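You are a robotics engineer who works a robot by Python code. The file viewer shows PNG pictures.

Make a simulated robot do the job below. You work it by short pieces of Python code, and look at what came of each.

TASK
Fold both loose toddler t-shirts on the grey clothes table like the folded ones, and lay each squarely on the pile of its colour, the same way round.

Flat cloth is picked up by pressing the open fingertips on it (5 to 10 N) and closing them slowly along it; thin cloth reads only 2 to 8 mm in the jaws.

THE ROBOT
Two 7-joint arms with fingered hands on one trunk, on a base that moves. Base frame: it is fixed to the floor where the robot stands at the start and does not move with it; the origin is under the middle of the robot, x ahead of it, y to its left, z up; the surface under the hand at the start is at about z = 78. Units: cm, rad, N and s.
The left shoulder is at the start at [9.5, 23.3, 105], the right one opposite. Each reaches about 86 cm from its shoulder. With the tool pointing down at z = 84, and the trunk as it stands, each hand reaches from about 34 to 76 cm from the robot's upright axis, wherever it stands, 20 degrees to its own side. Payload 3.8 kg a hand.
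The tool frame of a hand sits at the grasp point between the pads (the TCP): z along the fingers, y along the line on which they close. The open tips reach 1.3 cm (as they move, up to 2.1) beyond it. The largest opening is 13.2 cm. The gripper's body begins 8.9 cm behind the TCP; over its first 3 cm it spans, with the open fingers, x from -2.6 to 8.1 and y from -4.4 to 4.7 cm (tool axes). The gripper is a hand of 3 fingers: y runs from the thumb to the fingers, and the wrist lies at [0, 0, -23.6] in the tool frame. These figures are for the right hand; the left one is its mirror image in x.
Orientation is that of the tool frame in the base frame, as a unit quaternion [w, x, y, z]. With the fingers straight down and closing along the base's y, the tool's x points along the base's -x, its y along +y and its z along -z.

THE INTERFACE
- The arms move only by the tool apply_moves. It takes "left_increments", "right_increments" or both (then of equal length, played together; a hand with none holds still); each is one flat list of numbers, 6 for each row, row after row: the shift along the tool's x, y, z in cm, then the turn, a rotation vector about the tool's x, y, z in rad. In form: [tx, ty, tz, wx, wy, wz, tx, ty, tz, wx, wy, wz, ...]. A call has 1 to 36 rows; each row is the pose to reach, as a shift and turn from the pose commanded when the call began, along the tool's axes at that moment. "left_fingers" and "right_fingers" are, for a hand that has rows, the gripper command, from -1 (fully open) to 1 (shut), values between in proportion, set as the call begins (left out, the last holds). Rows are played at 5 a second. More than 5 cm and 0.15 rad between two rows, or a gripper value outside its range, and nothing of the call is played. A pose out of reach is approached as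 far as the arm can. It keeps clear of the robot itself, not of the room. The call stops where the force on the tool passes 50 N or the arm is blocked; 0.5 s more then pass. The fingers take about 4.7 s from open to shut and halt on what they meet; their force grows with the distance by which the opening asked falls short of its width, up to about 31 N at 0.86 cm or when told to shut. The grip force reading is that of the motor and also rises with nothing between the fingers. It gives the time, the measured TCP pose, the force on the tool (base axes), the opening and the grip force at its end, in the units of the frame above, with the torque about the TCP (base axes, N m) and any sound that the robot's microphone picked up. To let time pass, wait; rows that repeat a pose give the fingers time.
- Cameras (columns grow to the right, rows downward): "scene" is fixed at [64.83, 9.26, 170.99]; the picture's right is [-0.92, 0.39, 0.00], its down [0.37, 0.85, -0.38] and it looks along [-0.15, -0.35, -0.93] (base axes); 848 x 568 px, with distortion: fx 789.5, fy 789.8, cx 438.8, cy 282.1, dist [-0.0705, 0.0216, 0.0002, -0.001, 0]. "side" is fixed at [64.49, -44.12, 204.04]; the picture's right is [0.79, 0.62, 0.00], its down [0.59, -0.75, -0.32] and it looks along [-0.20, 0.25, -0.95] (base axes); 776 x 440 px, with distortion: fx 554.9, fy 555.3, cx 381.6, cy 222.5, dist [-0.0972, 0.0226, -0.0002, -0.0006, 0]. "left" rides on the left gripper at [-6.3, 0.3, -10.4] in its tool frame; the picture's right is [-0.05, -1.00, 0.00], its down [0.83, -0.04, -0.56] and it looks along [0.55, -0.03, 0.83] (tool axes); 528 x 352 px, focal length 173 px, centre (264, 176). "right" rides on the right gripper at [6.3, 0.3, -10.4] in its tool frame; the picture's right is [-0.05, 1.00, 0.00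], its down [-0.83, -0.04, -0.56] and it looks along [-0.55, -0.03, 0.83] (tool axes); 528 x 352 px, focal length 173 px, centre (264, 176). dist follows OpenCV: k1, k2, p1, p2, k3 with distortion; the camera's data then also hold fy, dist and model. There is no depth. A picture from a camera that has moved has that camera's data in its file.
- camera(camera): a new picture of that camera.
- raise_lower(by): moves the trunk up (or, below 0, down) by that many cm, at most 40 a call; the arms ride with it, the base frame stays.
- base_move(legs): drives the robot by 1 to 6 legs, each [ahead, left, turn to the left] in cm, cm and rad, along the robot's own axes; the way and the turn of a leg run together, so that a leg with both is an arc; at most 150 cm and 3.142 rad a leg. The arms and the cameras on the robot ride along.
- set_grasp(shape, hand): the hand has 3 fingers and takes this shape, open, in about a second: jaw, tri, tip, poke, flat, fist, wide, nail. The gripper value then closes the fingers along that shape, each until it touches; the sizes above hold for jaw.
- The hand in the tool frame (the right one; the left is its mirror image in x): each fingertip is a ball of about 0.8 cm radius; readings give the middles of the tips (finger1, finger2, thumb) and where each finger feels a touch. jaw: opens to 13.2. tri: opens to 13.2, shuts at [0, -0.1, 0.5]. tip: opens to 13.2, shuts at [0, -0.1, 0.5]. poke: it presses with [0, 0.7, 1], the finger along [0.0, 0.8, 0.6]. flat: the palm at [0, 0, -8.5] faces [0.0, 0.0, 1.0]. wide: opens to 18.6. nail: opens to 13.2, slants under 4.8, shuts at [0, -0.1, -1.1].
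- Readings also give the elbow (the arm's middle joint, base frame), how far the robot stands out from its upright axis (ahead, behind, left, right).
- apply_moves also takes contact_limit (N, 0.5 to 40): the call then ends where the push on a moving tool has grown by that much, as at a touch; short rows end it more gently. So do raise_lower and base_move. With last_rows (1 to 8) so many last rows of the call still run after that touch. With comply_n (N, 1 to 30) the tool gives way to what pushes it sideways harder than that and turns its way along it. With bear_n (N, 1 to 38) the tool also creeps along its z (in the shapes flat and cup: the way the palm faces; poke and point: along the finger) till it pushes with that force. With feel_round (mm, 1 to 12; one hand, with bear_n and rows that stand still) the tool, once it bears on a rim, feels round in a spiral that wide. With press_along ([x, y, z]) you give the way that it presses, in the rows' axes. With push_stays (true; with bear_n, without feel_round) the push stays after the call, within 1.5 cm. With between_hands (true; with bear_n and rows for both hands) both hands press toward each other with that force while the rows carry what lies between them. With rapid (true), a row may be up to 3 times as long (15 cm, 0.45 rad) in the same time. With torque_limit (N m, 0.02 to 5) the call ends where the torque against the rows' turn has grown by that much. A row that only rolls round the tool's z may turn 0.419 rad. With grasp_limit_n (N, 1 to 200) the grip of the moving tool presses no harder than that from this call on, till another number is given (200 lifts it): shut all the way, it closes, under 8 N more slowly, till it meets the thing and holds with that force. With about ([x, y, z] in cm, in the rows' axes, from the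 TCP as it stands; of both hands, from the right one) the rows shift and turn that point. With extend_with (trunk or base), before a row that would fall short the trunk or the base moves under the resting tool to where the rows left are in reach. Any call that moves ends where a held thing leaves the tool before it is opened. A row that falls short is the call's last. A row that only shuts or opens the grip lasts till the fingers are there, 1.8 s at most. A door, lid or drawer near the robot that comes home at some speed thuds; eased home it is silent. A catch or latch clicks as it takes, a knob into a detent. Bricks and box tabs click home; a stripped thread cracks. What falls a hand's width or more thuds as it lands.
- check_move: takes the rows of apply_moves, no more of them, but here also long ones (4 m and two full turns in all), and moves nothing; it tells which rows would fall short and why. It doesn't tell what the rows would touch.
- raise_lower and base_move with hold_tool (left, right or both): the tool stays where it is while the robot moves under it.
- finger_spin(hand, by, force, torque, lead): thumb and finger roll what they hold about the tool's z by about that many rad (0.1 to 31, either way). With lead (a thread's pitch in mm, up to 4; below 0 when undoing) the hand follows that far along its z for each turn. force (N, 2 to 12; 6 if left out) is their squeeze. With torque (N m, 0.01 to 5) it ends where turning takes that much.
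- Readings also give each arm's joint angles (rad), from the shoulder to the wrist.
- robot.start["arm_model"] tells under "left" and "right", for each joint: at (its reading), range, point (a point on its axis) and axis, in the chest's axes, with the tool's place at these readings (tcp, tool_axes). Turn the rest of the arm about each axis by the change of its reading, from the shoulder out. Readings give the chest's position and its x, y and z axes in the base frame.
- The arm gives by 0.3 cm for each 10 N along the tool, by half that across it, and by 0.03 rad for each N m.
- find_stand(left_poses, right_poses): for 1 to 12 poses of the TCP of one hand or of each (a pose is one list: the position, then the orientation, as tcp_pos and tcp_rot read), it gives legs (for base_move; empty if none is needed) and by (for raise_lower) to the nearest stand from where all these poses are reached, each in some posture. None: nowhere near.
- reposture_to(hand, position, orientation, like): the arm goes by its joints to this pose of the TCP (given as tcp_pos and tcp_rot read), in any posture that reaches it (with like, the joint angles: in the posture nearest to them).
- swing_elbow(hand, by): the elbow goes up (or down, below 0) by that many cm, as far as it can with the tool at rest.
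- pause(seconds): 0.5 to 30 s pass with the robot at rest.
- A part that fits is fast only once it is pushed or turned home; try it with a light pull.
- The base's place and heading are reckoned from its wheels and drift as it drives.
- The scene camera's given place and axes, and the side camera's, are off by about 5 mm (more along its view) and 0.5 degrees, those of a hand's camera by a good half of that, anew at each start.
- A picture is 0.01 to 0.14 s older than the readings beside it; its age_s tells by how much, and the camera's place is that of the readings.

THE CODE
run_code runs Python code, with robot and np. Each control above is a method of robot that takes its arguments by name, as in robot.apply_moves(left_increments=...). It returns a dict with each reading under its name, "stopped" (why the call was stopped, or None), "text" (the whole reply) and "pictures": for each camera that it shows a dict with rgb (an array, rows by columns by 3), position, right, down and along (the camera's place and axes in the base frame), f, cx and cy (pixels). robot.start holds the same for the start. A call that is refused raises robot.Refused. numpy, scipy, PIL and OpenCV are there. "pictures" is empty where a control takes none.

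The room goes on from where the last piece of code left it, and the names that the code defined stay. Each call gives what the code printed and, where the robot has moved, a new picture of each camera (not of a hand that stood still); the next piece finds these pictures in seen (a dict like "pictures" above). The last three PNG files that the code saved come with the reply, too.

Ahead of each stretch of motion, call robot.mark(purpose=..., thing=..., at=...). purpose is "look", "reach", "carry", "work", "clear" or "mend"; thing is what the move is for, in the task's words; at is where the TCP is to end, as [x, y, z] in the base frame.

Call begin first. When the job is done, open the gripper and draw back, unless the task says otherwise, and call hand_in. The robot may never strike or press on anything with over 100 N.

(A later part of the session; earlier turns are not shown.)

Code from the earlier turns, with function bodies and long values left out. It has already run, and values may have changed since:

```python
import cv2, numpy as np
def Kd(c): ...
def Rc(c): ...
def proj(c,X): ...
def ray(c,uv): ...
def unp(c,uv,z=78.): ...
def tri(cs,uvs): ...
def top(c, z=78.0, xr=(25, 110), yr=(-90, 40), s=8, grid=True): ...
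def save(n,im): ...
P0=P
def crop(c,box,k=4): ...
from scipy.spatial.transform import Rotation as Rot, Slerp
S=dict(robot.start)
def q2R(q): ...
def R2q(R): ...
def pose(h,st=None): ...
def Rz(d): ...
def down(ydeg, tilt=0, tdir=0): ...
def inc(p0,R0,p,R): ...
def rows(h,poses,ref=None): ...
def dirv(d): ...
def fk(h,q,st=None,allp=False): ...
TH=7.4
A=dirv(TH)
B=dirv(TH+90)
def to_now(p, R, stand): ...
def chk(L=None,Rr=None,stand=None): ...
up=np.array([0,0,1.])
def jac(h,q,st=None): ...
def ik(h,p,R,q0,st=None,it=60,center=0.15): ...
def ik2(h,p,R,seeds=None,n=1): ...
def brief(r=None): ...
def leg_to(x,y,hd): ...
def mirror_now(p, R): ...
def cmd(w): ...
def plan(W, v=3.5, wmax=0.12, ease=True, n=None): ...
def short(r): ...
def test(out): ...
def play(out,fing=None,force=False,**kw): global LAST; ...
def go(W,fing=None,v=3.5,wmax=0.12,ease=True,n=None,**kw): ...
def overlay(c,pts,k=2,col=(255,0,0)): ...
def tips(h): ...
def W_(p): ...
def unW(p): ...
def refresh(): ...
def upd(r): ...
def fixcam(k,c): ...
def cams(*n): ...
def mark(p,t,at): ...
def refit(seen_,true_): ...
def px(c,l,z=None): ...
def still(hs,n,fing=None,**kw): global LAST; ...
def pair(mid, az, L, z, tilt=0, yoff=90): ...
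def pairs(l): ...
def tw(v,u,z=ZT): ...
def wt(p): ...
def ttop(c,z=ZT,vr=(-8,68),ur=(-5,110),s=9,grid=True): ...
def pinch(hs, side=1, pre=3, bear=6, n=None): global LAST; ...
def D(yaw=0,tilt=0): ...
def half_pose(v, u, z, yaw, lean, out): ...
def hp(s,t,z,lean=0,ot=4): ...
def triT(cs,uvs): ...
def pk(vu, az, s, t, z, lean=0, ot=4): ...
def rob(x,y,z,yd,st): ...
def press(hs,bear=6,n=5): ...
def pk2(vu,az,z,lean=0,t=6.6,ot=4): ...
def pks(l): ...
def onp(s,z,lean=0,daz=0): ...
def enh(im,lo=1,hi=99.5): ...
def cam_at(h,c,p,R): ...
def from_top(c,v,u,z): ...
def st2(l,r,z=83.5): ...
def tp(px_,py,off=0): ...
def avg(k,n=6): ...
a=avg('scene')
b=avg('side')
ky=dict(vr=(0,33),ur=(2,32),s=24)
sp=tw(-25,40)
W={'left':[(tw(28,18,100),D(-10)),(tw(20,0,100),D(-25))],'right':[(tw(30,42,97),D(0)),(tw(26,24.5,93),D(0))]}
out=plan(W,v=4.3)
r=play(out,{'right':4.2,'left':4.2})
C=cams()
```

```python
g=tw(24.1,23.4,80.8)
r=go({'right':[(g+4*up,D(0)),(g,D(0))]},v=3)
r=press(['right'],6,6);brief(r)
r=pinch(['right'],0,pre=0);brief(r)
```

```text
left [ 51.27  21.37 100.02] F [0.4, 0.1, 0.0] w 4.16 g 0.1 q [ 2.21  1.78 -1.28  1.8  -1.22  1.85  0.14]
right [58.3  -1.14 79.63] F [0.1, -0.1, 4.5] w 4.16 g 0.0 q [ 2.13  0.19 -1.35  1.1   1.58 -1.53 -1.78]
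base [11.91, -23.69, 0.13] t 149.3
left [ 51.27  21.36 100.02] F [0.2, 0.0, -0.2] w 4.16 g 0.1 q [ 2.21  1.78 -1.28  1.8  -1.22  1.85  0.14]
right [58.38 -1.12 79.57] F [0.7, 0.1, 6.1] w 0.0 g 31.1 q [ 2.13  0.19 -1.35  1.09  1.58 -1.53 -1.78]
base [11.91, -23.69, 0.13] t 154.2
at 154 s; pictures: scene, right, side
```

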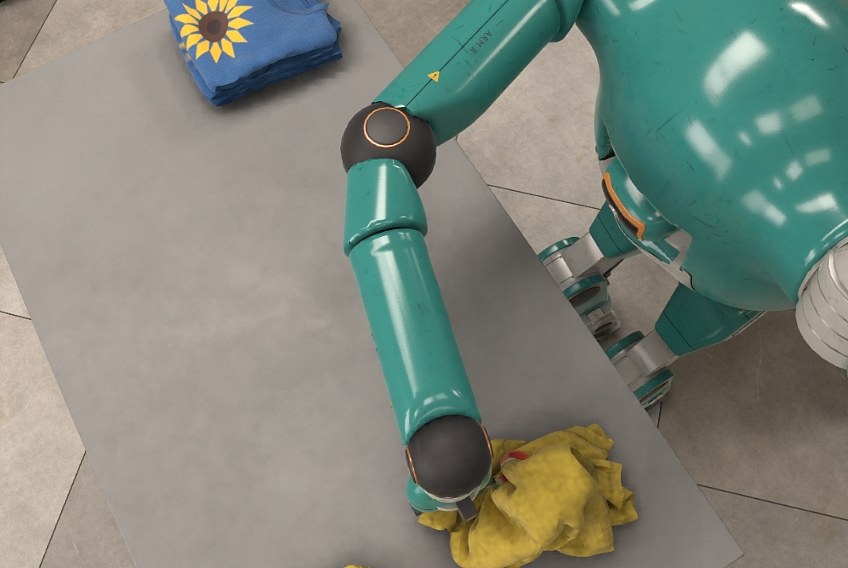

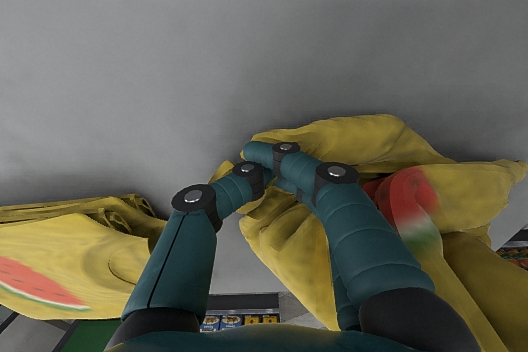

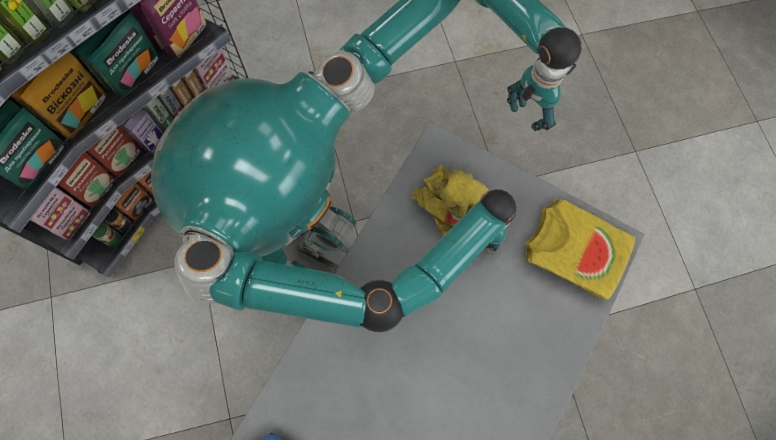

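```python
print(LAST['text'])
C=cams()
save('a.png',np.vstack([crop(a,(400,410,660,568),4),crop(C['scene'],(400,410,660,568),4)]))
save('b.png',crop(C['right'],(160,90,460,290),4))
save('c.png',crop(C['left'],(180,110,380,270),5))
```

```text
time: 154.2
left_tcp_pos: [52.31, 21.25, 100.02]
left_tcp_rot: [0.001, -0.581, 0.814, 0.001]
left_wrist_force: [0.2, 0.0, -0.2]
left_mean force: [0.26, 0.06, -0.06]
left_ft_torque: [-0.02, 0.03, 0.02]
left_width: 4.16
left_gripper_force: 0.1
left_shape: jaw
left_fingertips: [[-1.19, 2.86, 0.45], [1.23, 2.88, 0.51], [0.0, -3.02, 0.39]]
left_joint angles: [2.208, 1.784, -1.279, 1.803, -1.216, 1.85, 0.136]
left_elbow: [25.78, 31.5, 114.4]
right_tcp_pos: [58.88, -1.39, 79.57]
right_tcp_rot: [-0.001, 0.742, -0.671, -0.003]
right_wrist_force: [0.7, 0.1, 6.1]
right_mean force: [0.59, 0.14, 5.84]
right_ft_torque: [0.01, 0.09, -0.01]
right_width: 0.0
right_gripper_force: 31.1
right_shape: jaw
right_fingertips: [[1.18, -0.73, 0.09], [-1.22, 1.01, 0.45], [0.04, 0.17, 0.25]]
right_joint angles: [2.126, 0.19, -1.346, 1.094, 1.578, -1.529, -1.78]
right_elbow: [52.78, -30.79, 104.19]
right joints allow a turn about the tool's z of: [4.712, -1.222]
trunk travel left (down, up): [-34.2, 14.0]
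robot x, y, heading: [11.88, -22.84, 0.106]
stands out: [54.0, 28.0, 60.0, 31.0]
chest position: [16.61, -22.35, 104.02]
chest axes: [[0.8632, 0.091, -0.4966], [-0.1048, 0.9945, 0.0001], [0.4939, 0.0519, 0.868]]
at 154 s; pictures: a.png, b.png, c.png
```

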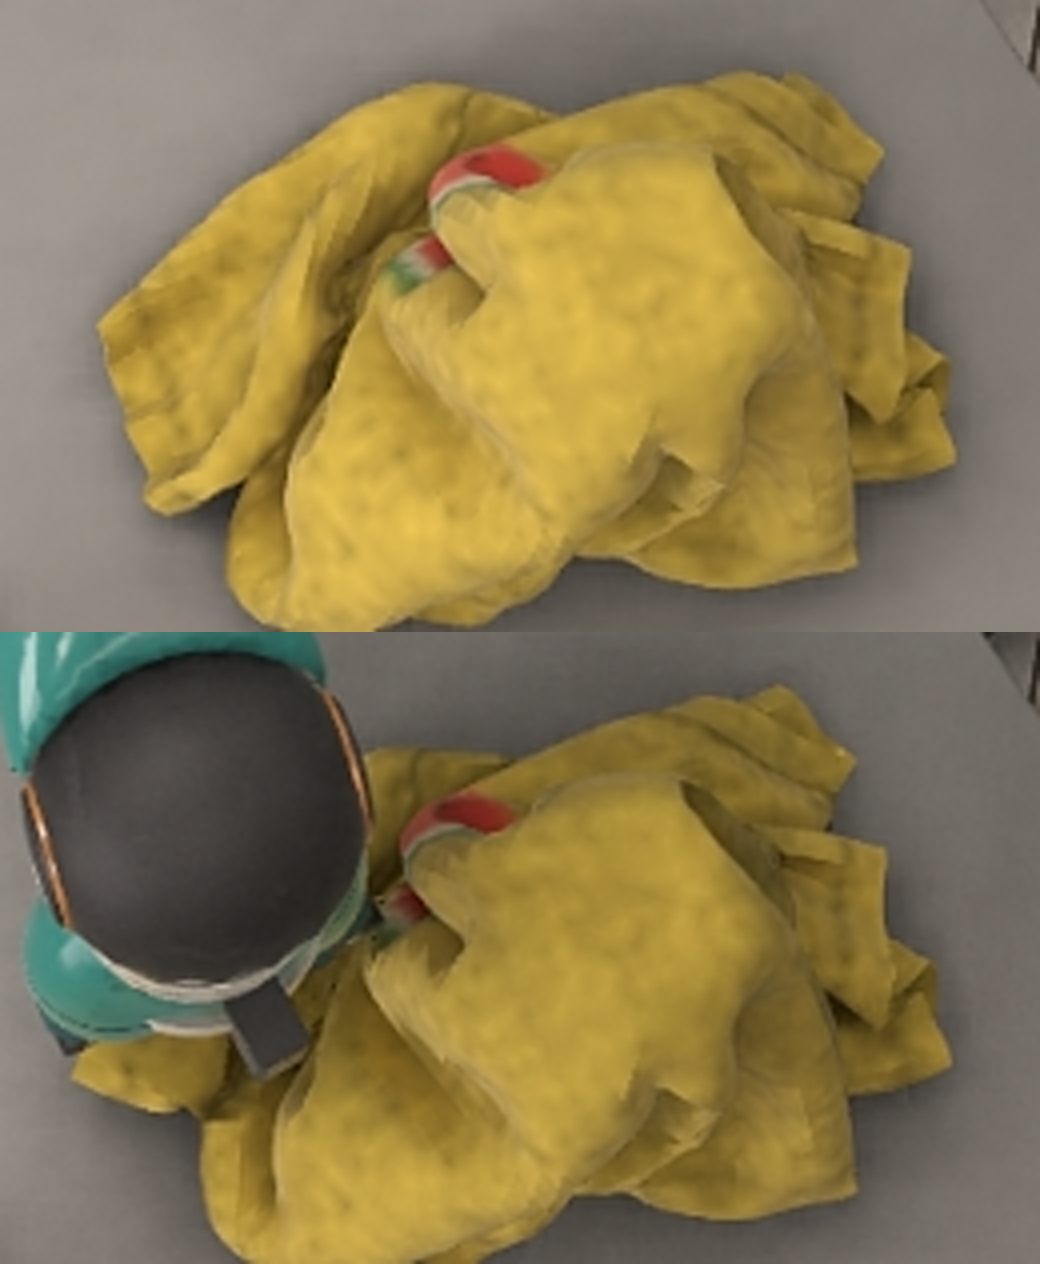

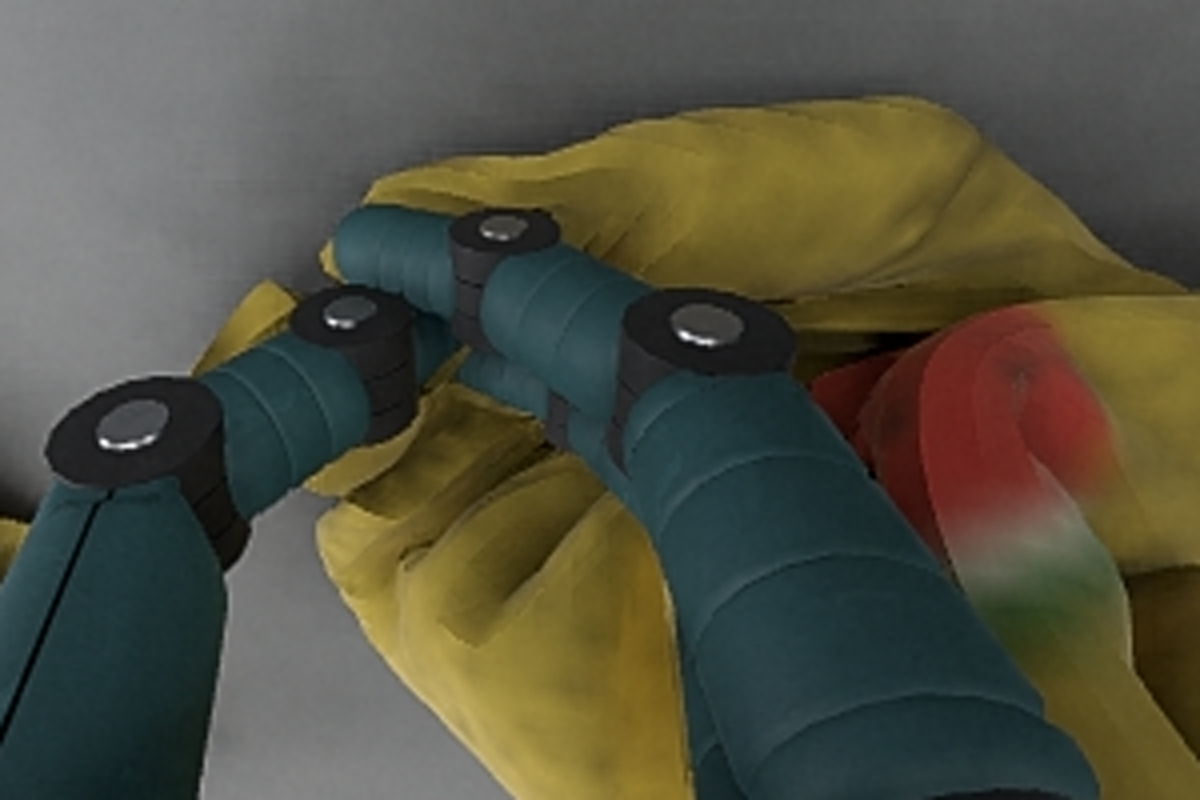

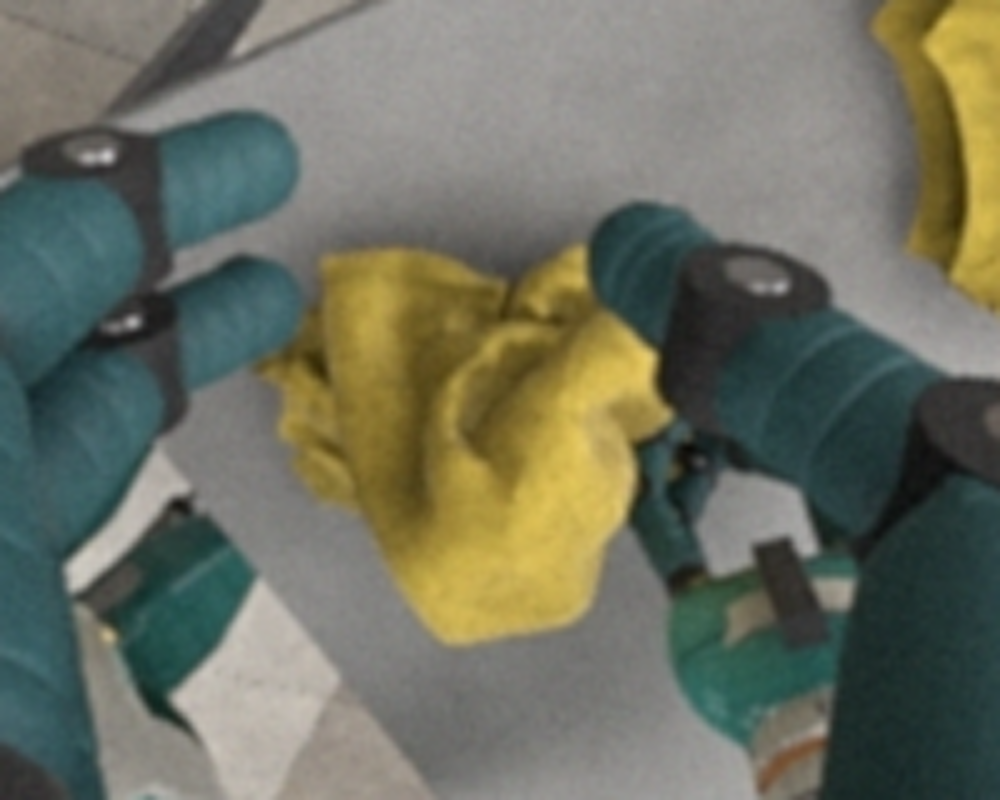

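```python
mark('work','yellow t-shirt',tw(31,76,98))
r=go({'right':[(tw(24.5,25,85),D(0)),(tw(26,34,95),D(0))]},v=2.5);brief(r);print(S['right_fingertips'])
```

```text
left [ 51.3   21.38 100.01] F [0.3, 0.2, -0.1] w 4.16 g 0.0 q [ 2.2   1.78 -1.28  1.8  -1.22  1.84  0.13]
right [ 61.56 -11.51  94.81] F [0.2, 0.0, -0.3] w 0.0 g 30.8 q [ 2.25  0.53 -1.18  1.34  1.73 -1.78 -1.82]
base [11.91, -23.69, 0.13] t 156.7
[[1.18, -0.73, 0.09], [-1.22, 1.01, 0.45], [-0.01, 0.12, 0.19]]
at 157 s; pictures: scene, right, side
```

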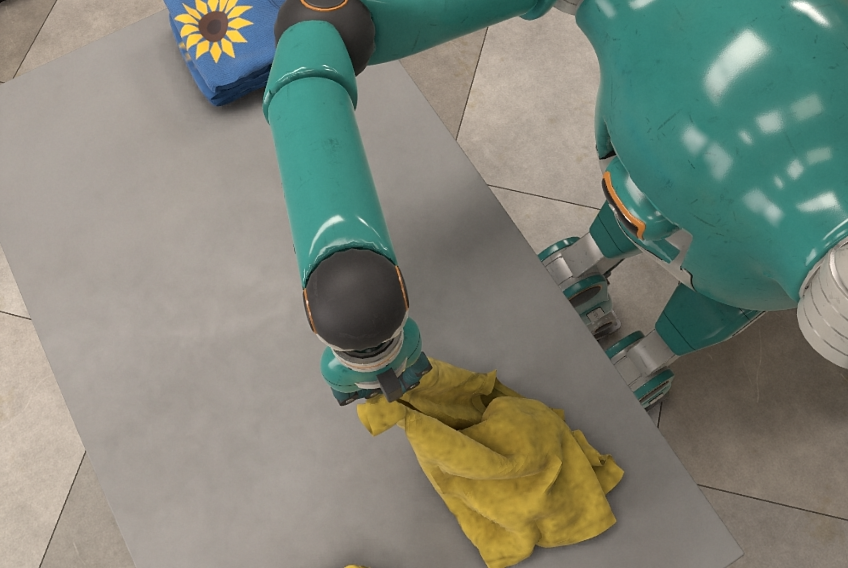

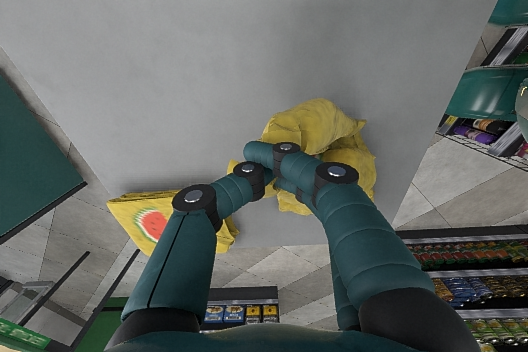

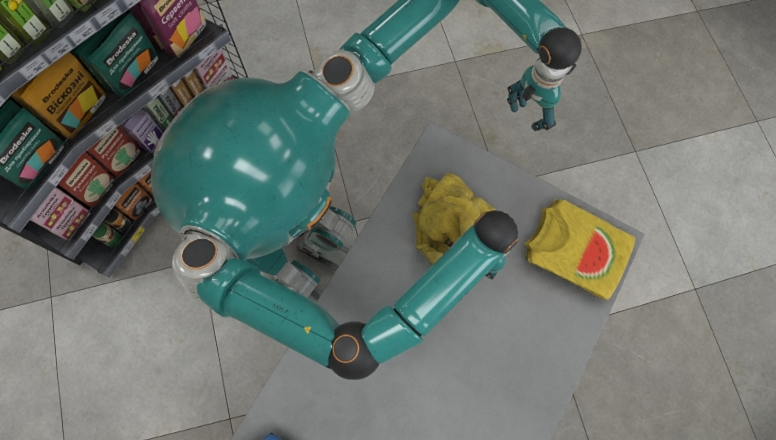

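```python
W={'right':[(tw(28,44,110),D(0,25)),(tw(30,48,126),D(0,55)),(tw(30,49,137),D(0,75))]}
out=plan(W,v=3.5);print(len(out['right']),test(out))
mark('work','yellow t-shirt',W['right'][-1][0])
r=play(out);brief(r)
C=cams()
save('a.png',crop(C['scene'],(200,0,560,400),3))
```

```text
16 {}
left [ 51.3   21.38 100.  ] F [0.1, 0.2, -0.2] w 4.16 g 0.0 q [ 2.21  1.78 -1.28  1.8  -1.22  1.85  0.14]
right [ 67.32 -25.78 137.04] F [-3.1, 3.4, -5.5] w 0.0 g 30.8 q [ 2.8   1.04 -1.13  1.68  1.1  -1.69 -2.02]
base [11.91, -23.69, 0.13] t 160.9
at 162 s; pictures: scene, right, side, a.png
```

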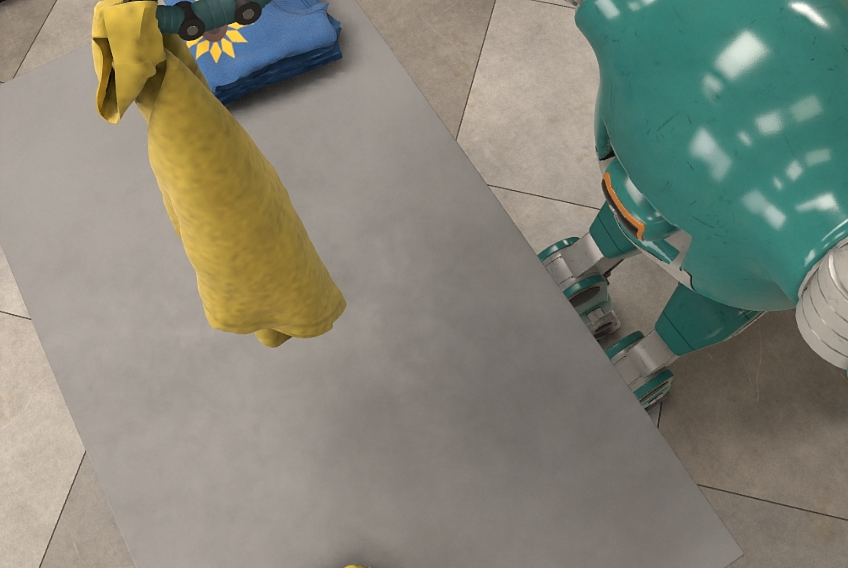

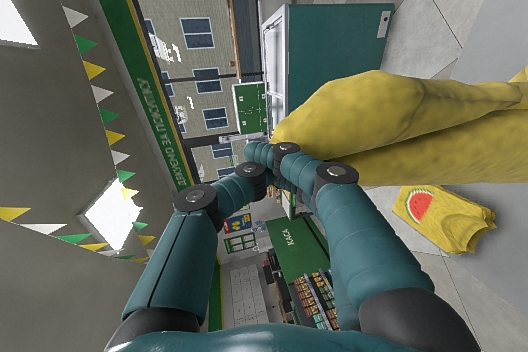

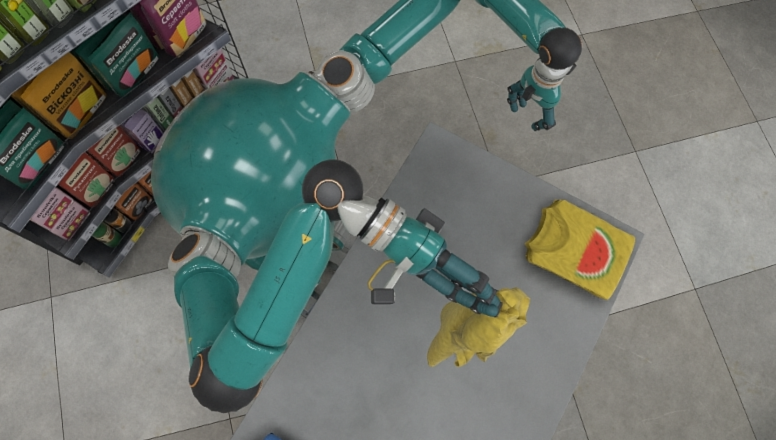

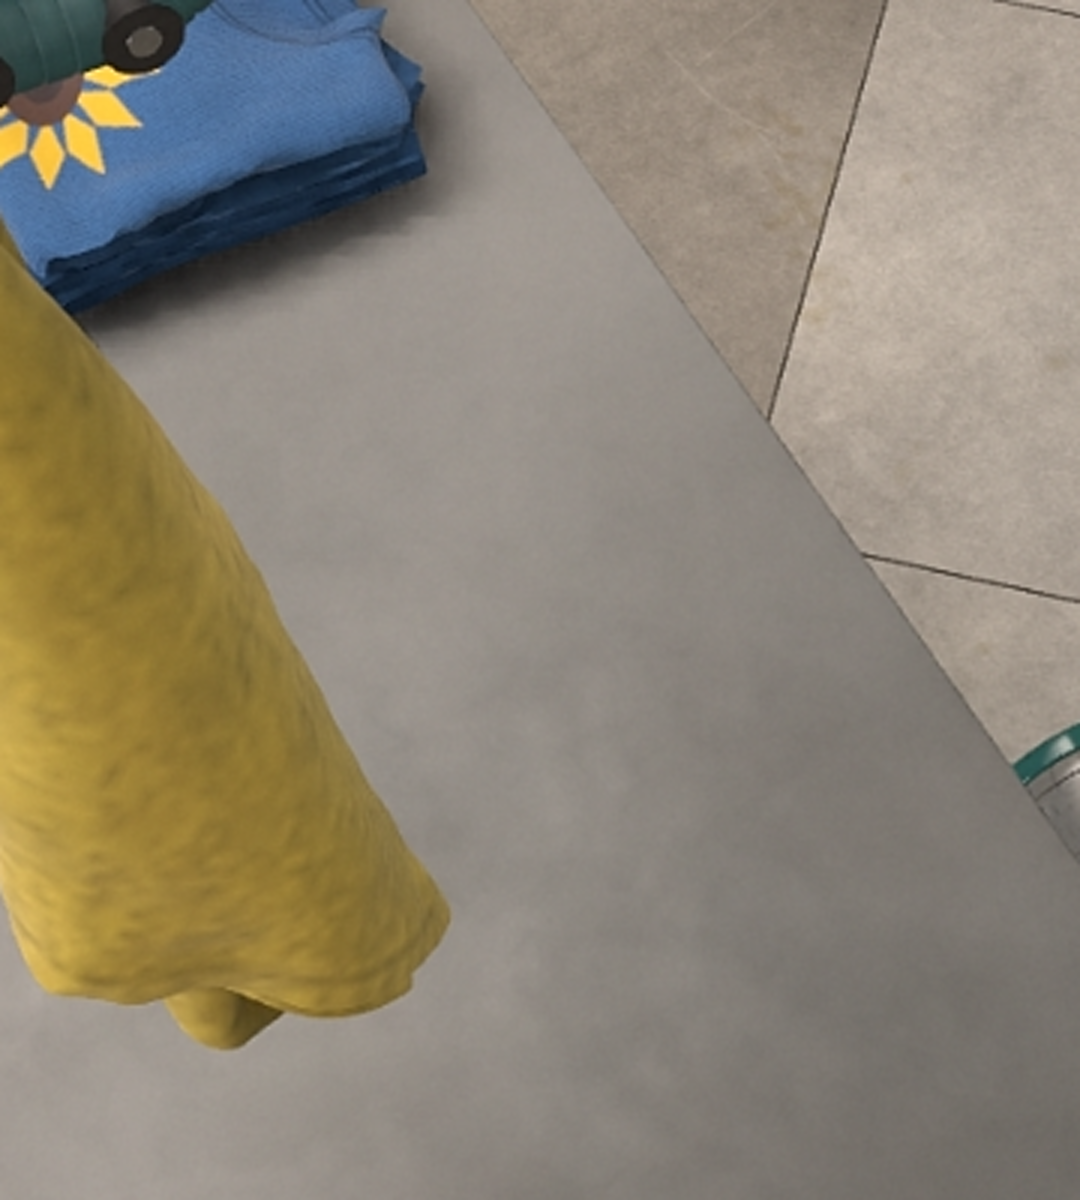

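```python
a=avg('scene');b=avg('side')
save('a.png',enh(crop(a,(80,0,370,360),3.5)))
save('b.png',enh(crop(b,(410,270,550,385),8)))
save('c.png',enh(crop(avg('right'),(260,40,528,220),4)))
```

```text
at 162 s; pictures: a.png, b.png, c.png
```

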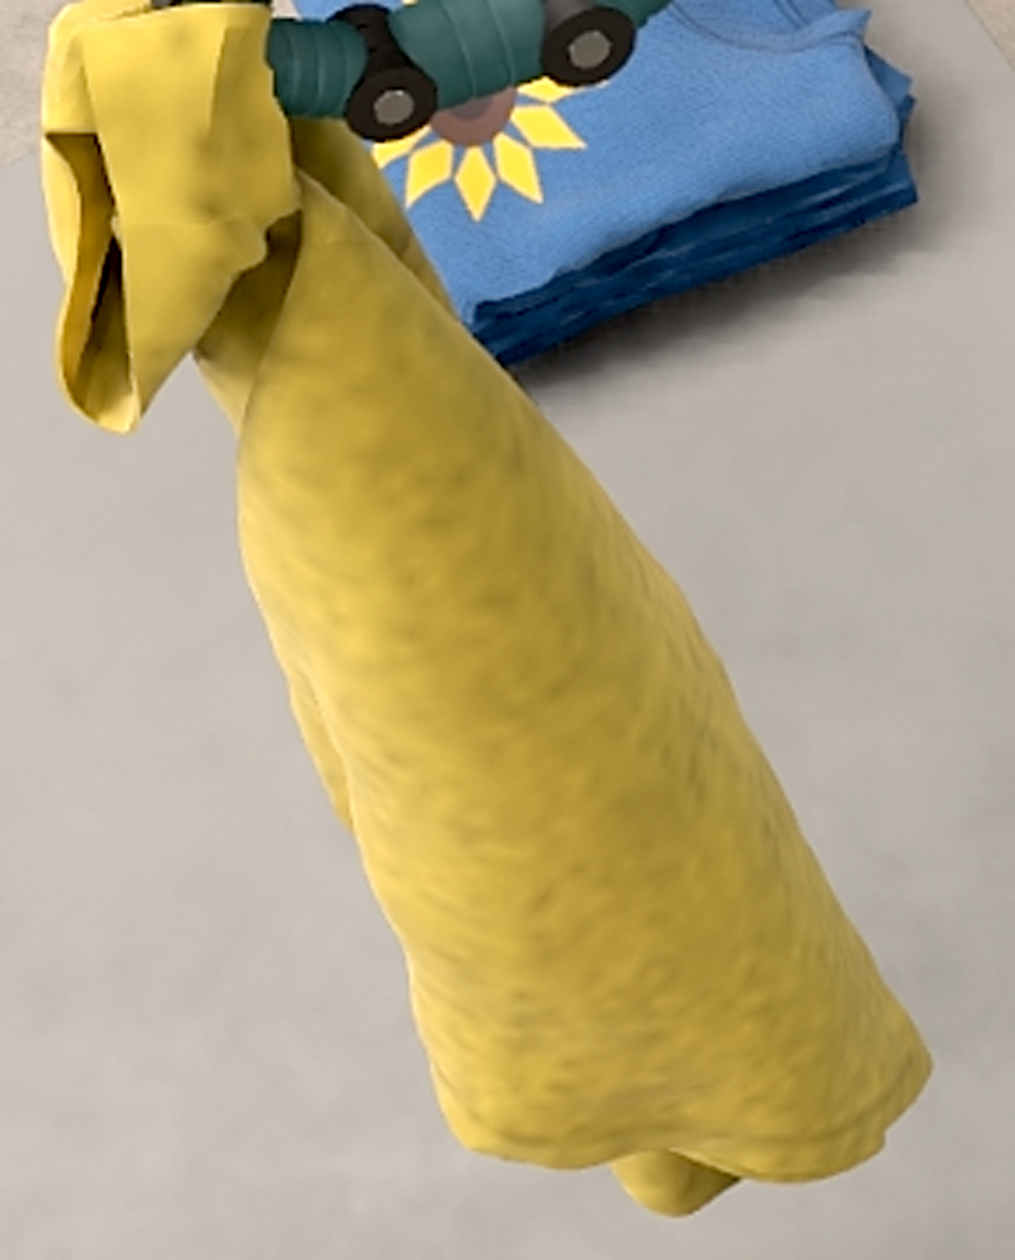

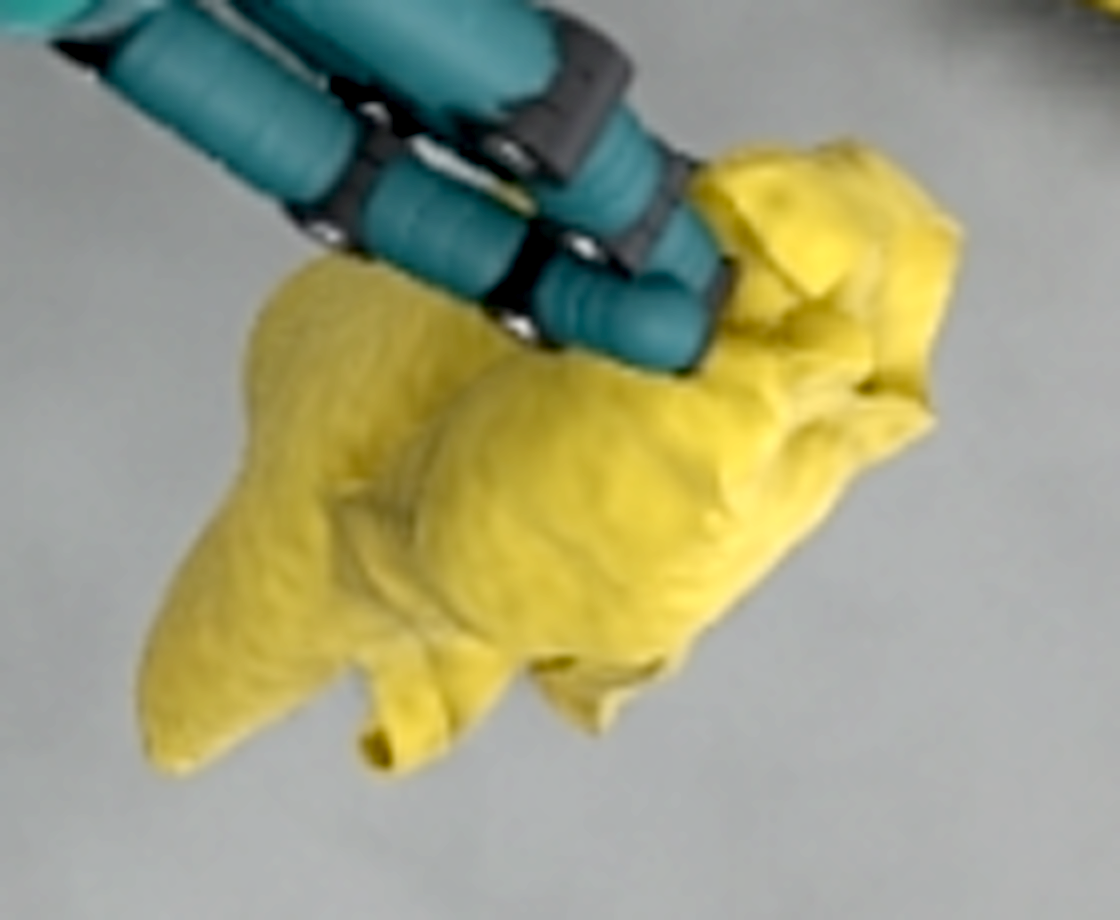

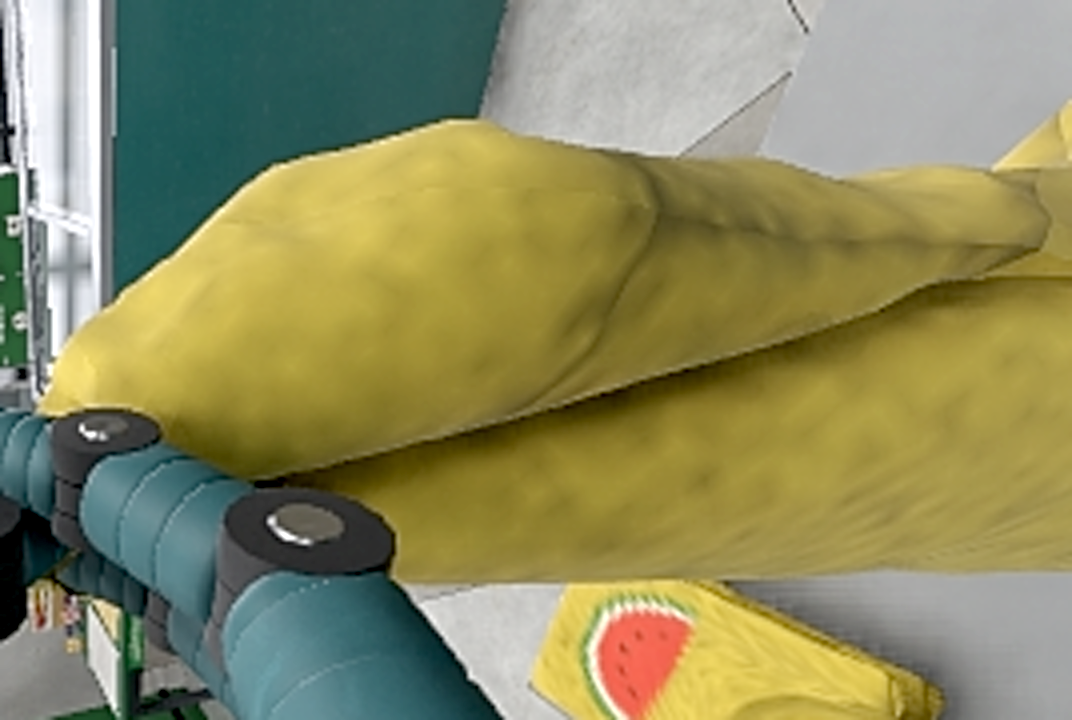

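```python
for z in (98,102,106): print(z,wt(unp(a,(211,326),z)),wt(unp(a,(345,305),z)))
def RY(ang,R): return Rz(ang)*R
def side_R(ang): # left hand: D(0) swung about the table's depth axis so the fingers point right by ang
    return Rot.from_rotvec(A*np.radians(-ang))*D(0)
print(side_R(90).apply([0,0,1])@B)
W={'right':[(tw(27,50,137),RY(38,D(0,75))),(tw(25,50,136),RY(75,D(0,75)))],
   'left':[(tw(22,10,100),side_R(42)),(tw(25,22,102),side_R(85))]}
out=plan(W,v=3,wmax=0.09);print(len(out['right']),test(out))
mark('reach','yellow t-shirt',tw(25,38,103))
r=play(out,{'left':8});brief(r)
```

```text
98 [38.33 46.75 98.  ] [25.95 41.98 98.  ]
102 [ 37.98  44.95 102.  ] [ 26.28  40.44 102.  ]
106 [ 37.62  43.15 106.  ] [ 26.6  38.9 106. ]
-1.0
20 {'right hand would fall short': 'row 17, 18, 19, 20 (row 17: joint 7 at its end (1 is at the shoulder); short by 0.3 cm and 0.07 rad; another posture of the arm reaches the last pose; with extend_with the robot looks for a place from which the rows are in reach)'}
Traceback (most recent call last):
  File "code58", line 11, in <module>
    r=play(out,{'left':8});brief(r)
  File "code10", line 32, in play
    if s: raise RuntimeError(str(s))
          ^^^^^^^^^^^^^^^^^^^^^^^^^^
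RuntimeError: {'right hand would fall short': 'row 17, 18, 19, 20 (row 17: joint 7 at its end (1 is at the shoulder); short by 0.3 cm and 0.07 rad; another posture of the arm reaches the last pose; with extend_with the robot looks for a place from which the rows are in reach)'}
at 162 s; pictures: scene, side
```

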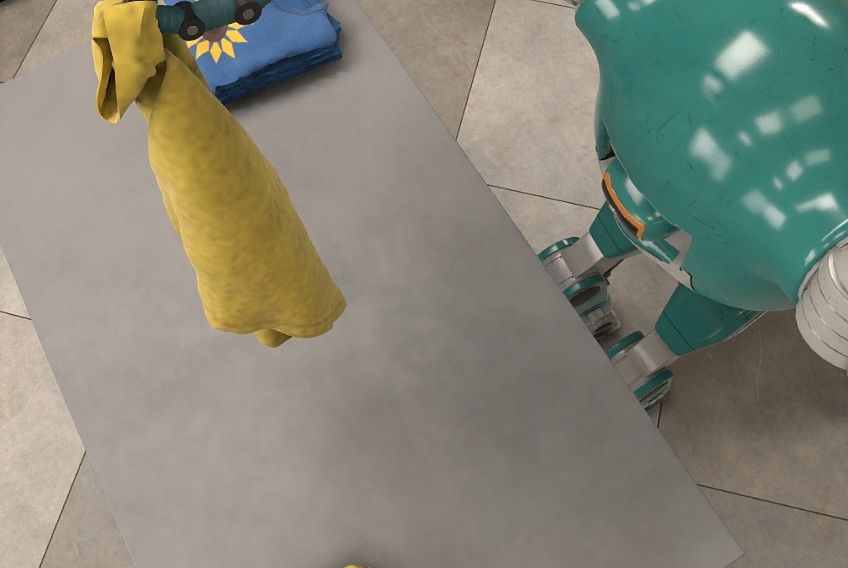

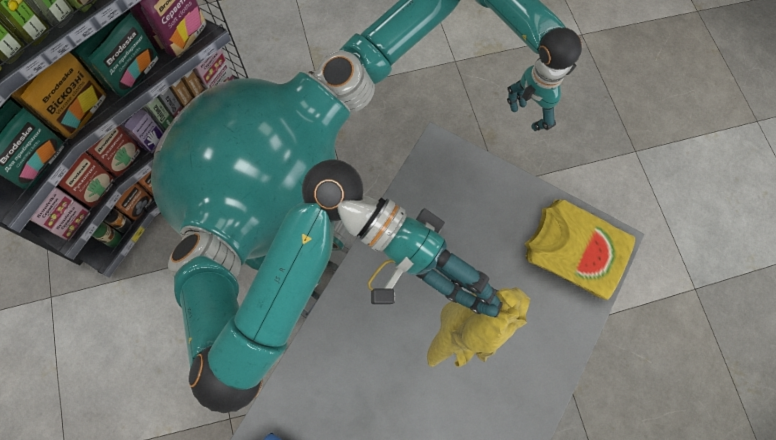

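```python
def roll(R,d): return R*Rot.from_euler('z',d,degrees=True)
for yaw,ro in [(85,30),(100,45),(100,70),(110,60),(110,90)]:
    W={'right':[(tw(25,50,137),roll(RY(yaw/2,D(0,75)),ro/2)),(tw(21,50,135),roll(RY(yaw,D(0,75)),ro))],
       'left':[(tw(20,10,100),side_R(42)),(tw(21,22,101),side_R(85))]}
    out=plan(W,v=3,wmax=0.09);print(yaw,ro,len(out['right']),test(out))
```

```text
85 30 20 {}
100 45 22 {}
100 70 23 {}
110 60 24 {}
110 90 26 {}
at 162 s; pictures: scene, side
```

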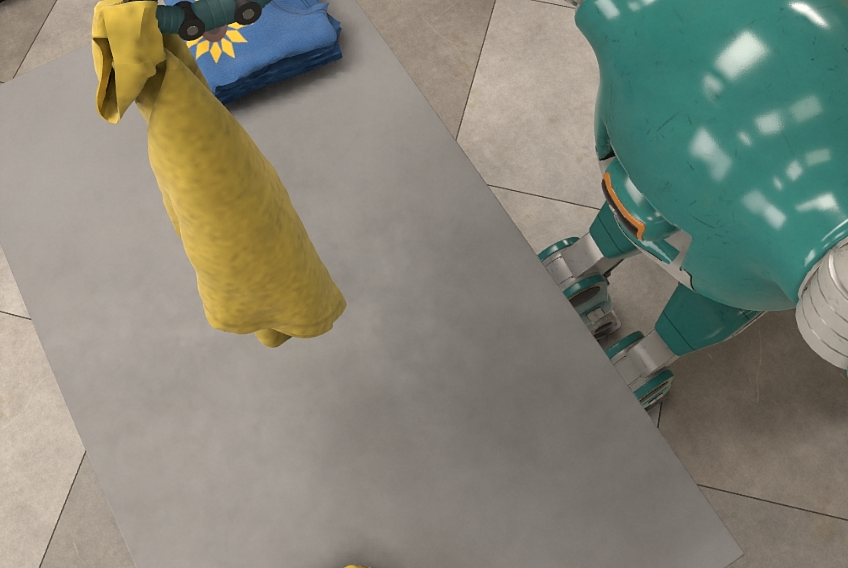

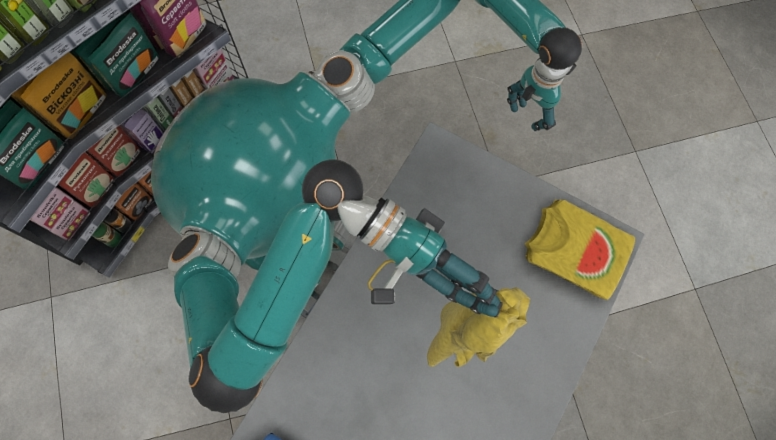

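```python
yaw,ro=100,45
W={'right':[(tw(26,50,137),roll(RY(yaw/2,D(0,75)),ro/2)),(tw(23,50,136),roll(RY(yaw,D(0,75)),ro))],
   'left':[(tw(19,11,100),side_R(42)),(tw(18,25,101),side_R(85))]}
out=plan(W,v=3,wmax=0.09)
r=play(out,{'left':8});brief(r)
C=cams()
save('a.png',enh(crop(C['left'],(100,0,428,300),3)))
save('b.png',enh(crop(C['scene'],(130,0,480,400),3)))
```

```text
left [ 52.44  -3.57 101.04] F [0.7, 1.4, 0.3] w 7.85 g 0.1 q [ 1.8   1.82 -1.45  2.08  0.24  0.91 -0.31]
right [ 60.8  -27.78 135.94] F [-0.3, 2.4, -4.8] w 0.0 g 31.7 q [ 2.27  1.01 -0.4   1.02  2.38 -1.67 -2.86]
base [11.91, -23.69, 0.13] t 166.5
at 167 s; pictures: scene, right, left, side, a.png, b.png
```

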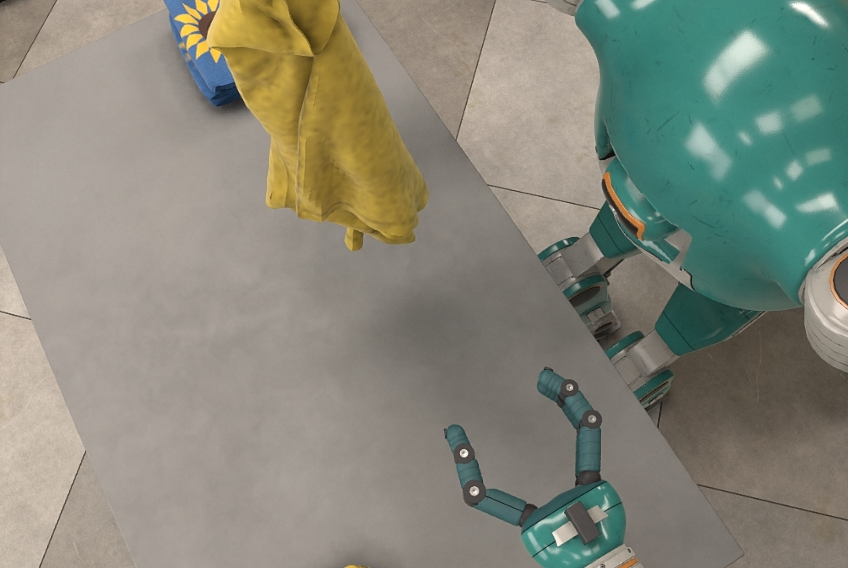

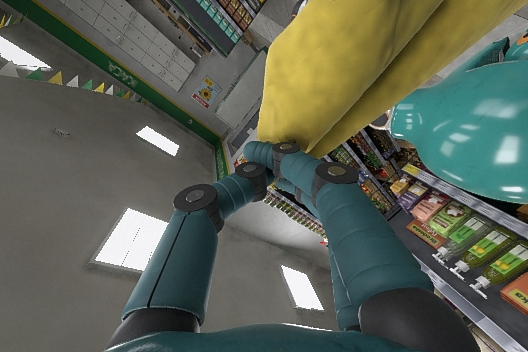

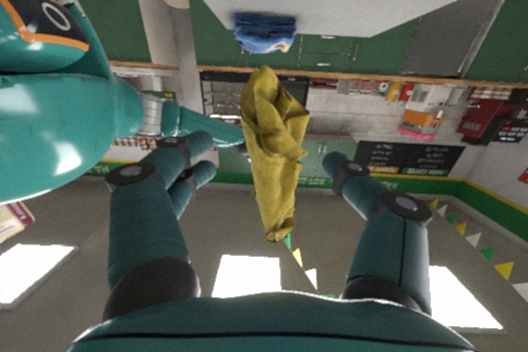

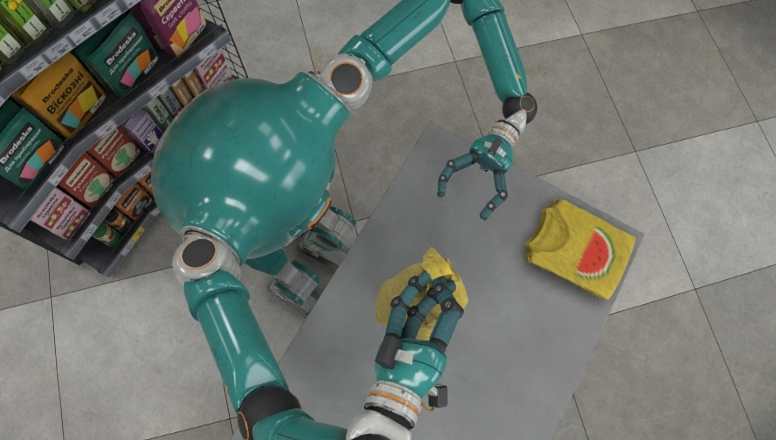

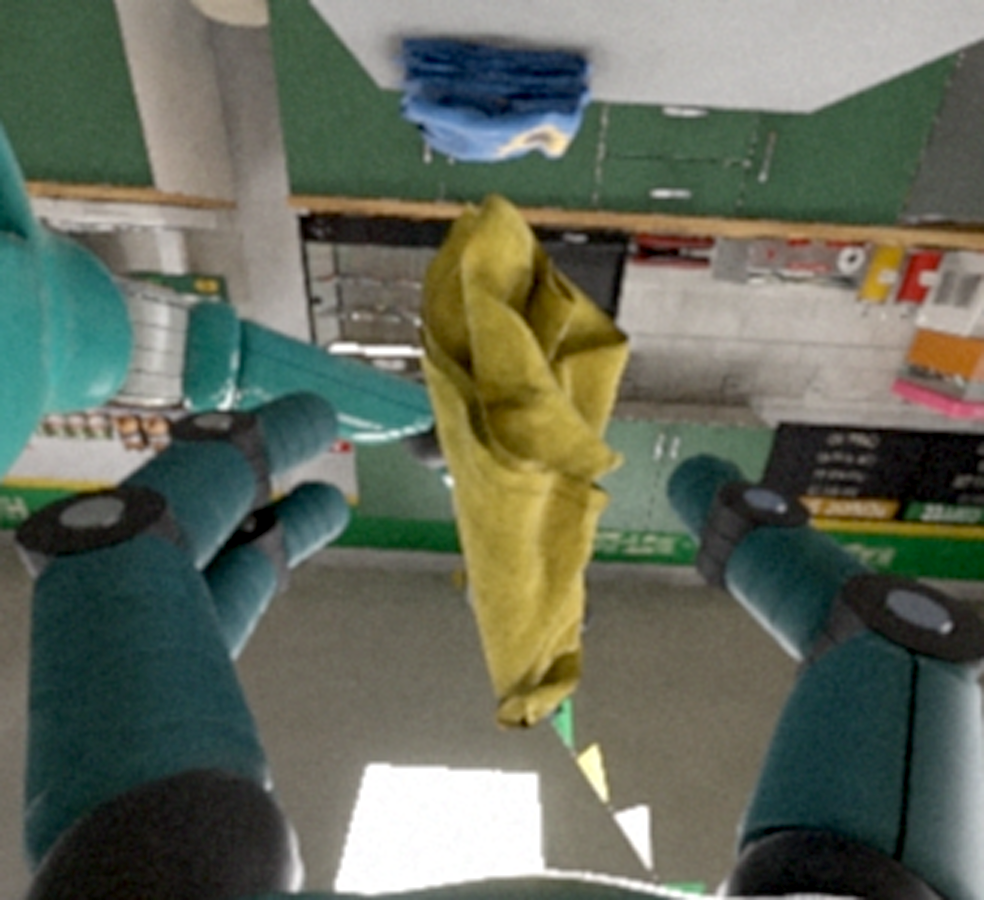

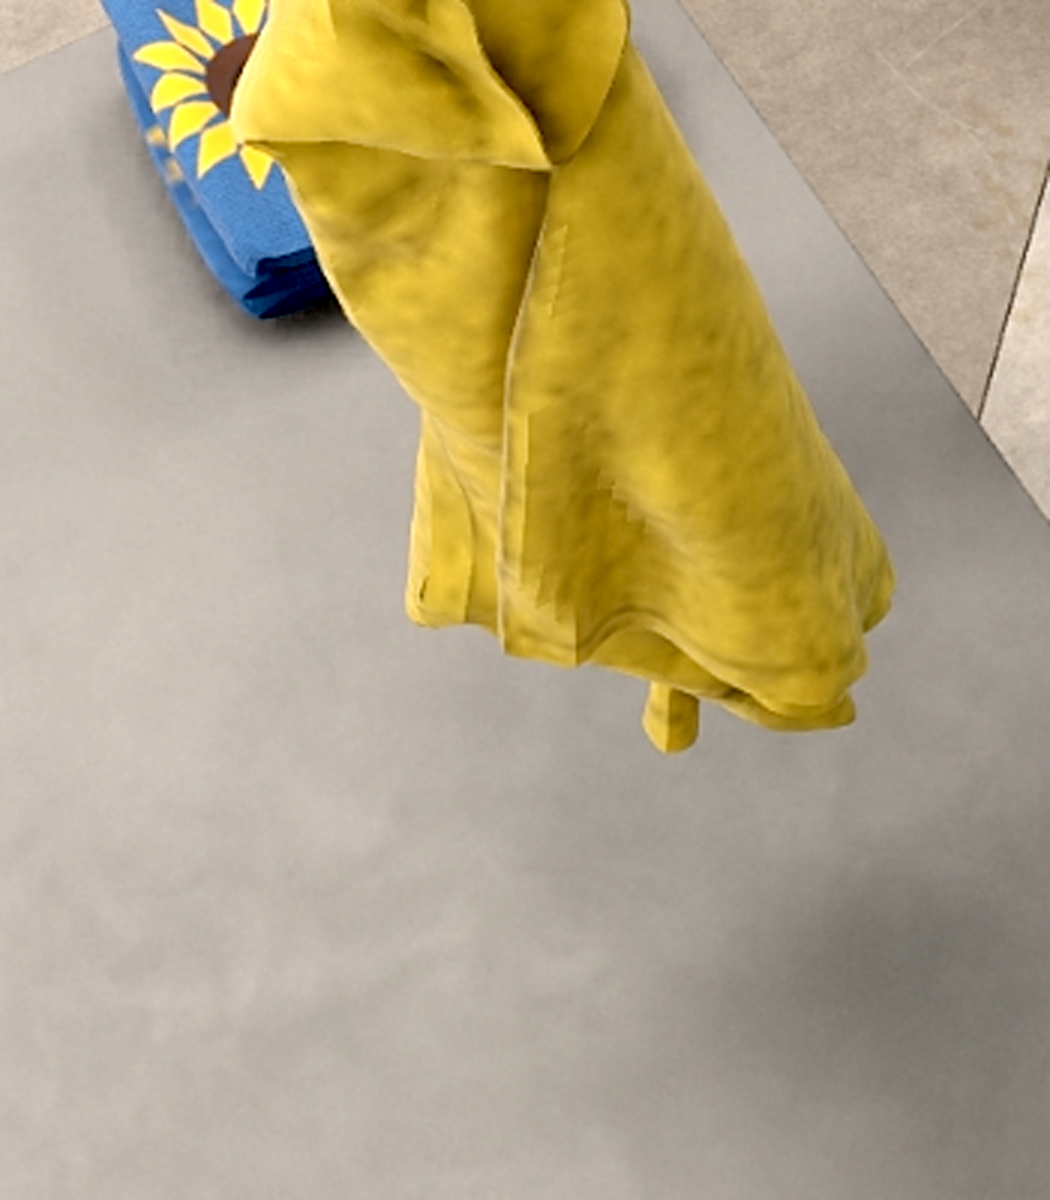

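```python
a=avg('scene');l=avg('left')
save('a.png',enh(crop(l,(225,55,330,190),9)))
save('b.png',enh(crop(a,(250,120,440,260),6)))
for n,ua,ul in [('corner',(298,218),(307,153)),('corner2',(298,218),(301,163)),('kink',(322,222),(284,156)),('kink',(322,222),(300,146)),('low',(353,250),(265,65))]:
    print(n,triT([a,l],[ua,ul]))
```

```text
corner (array([ 26.82,  47.28, 108.39]), array([0.31, 0.31]))
corner2 (array([ 26.36,  46.46, 110.25]), array([0.31, 0.31]))
kink (array([ 23.6 ,  46.03, 108.59]), array([1.28, 1.28]))
kink (array([ 25.01,  46.66, 106.78]), array([0.33, 0.33]))
low (array([19.79, 49.11, 93.26]), array([2.03, 2.03]))
at 167 s; pictures: a.png, b.png
```

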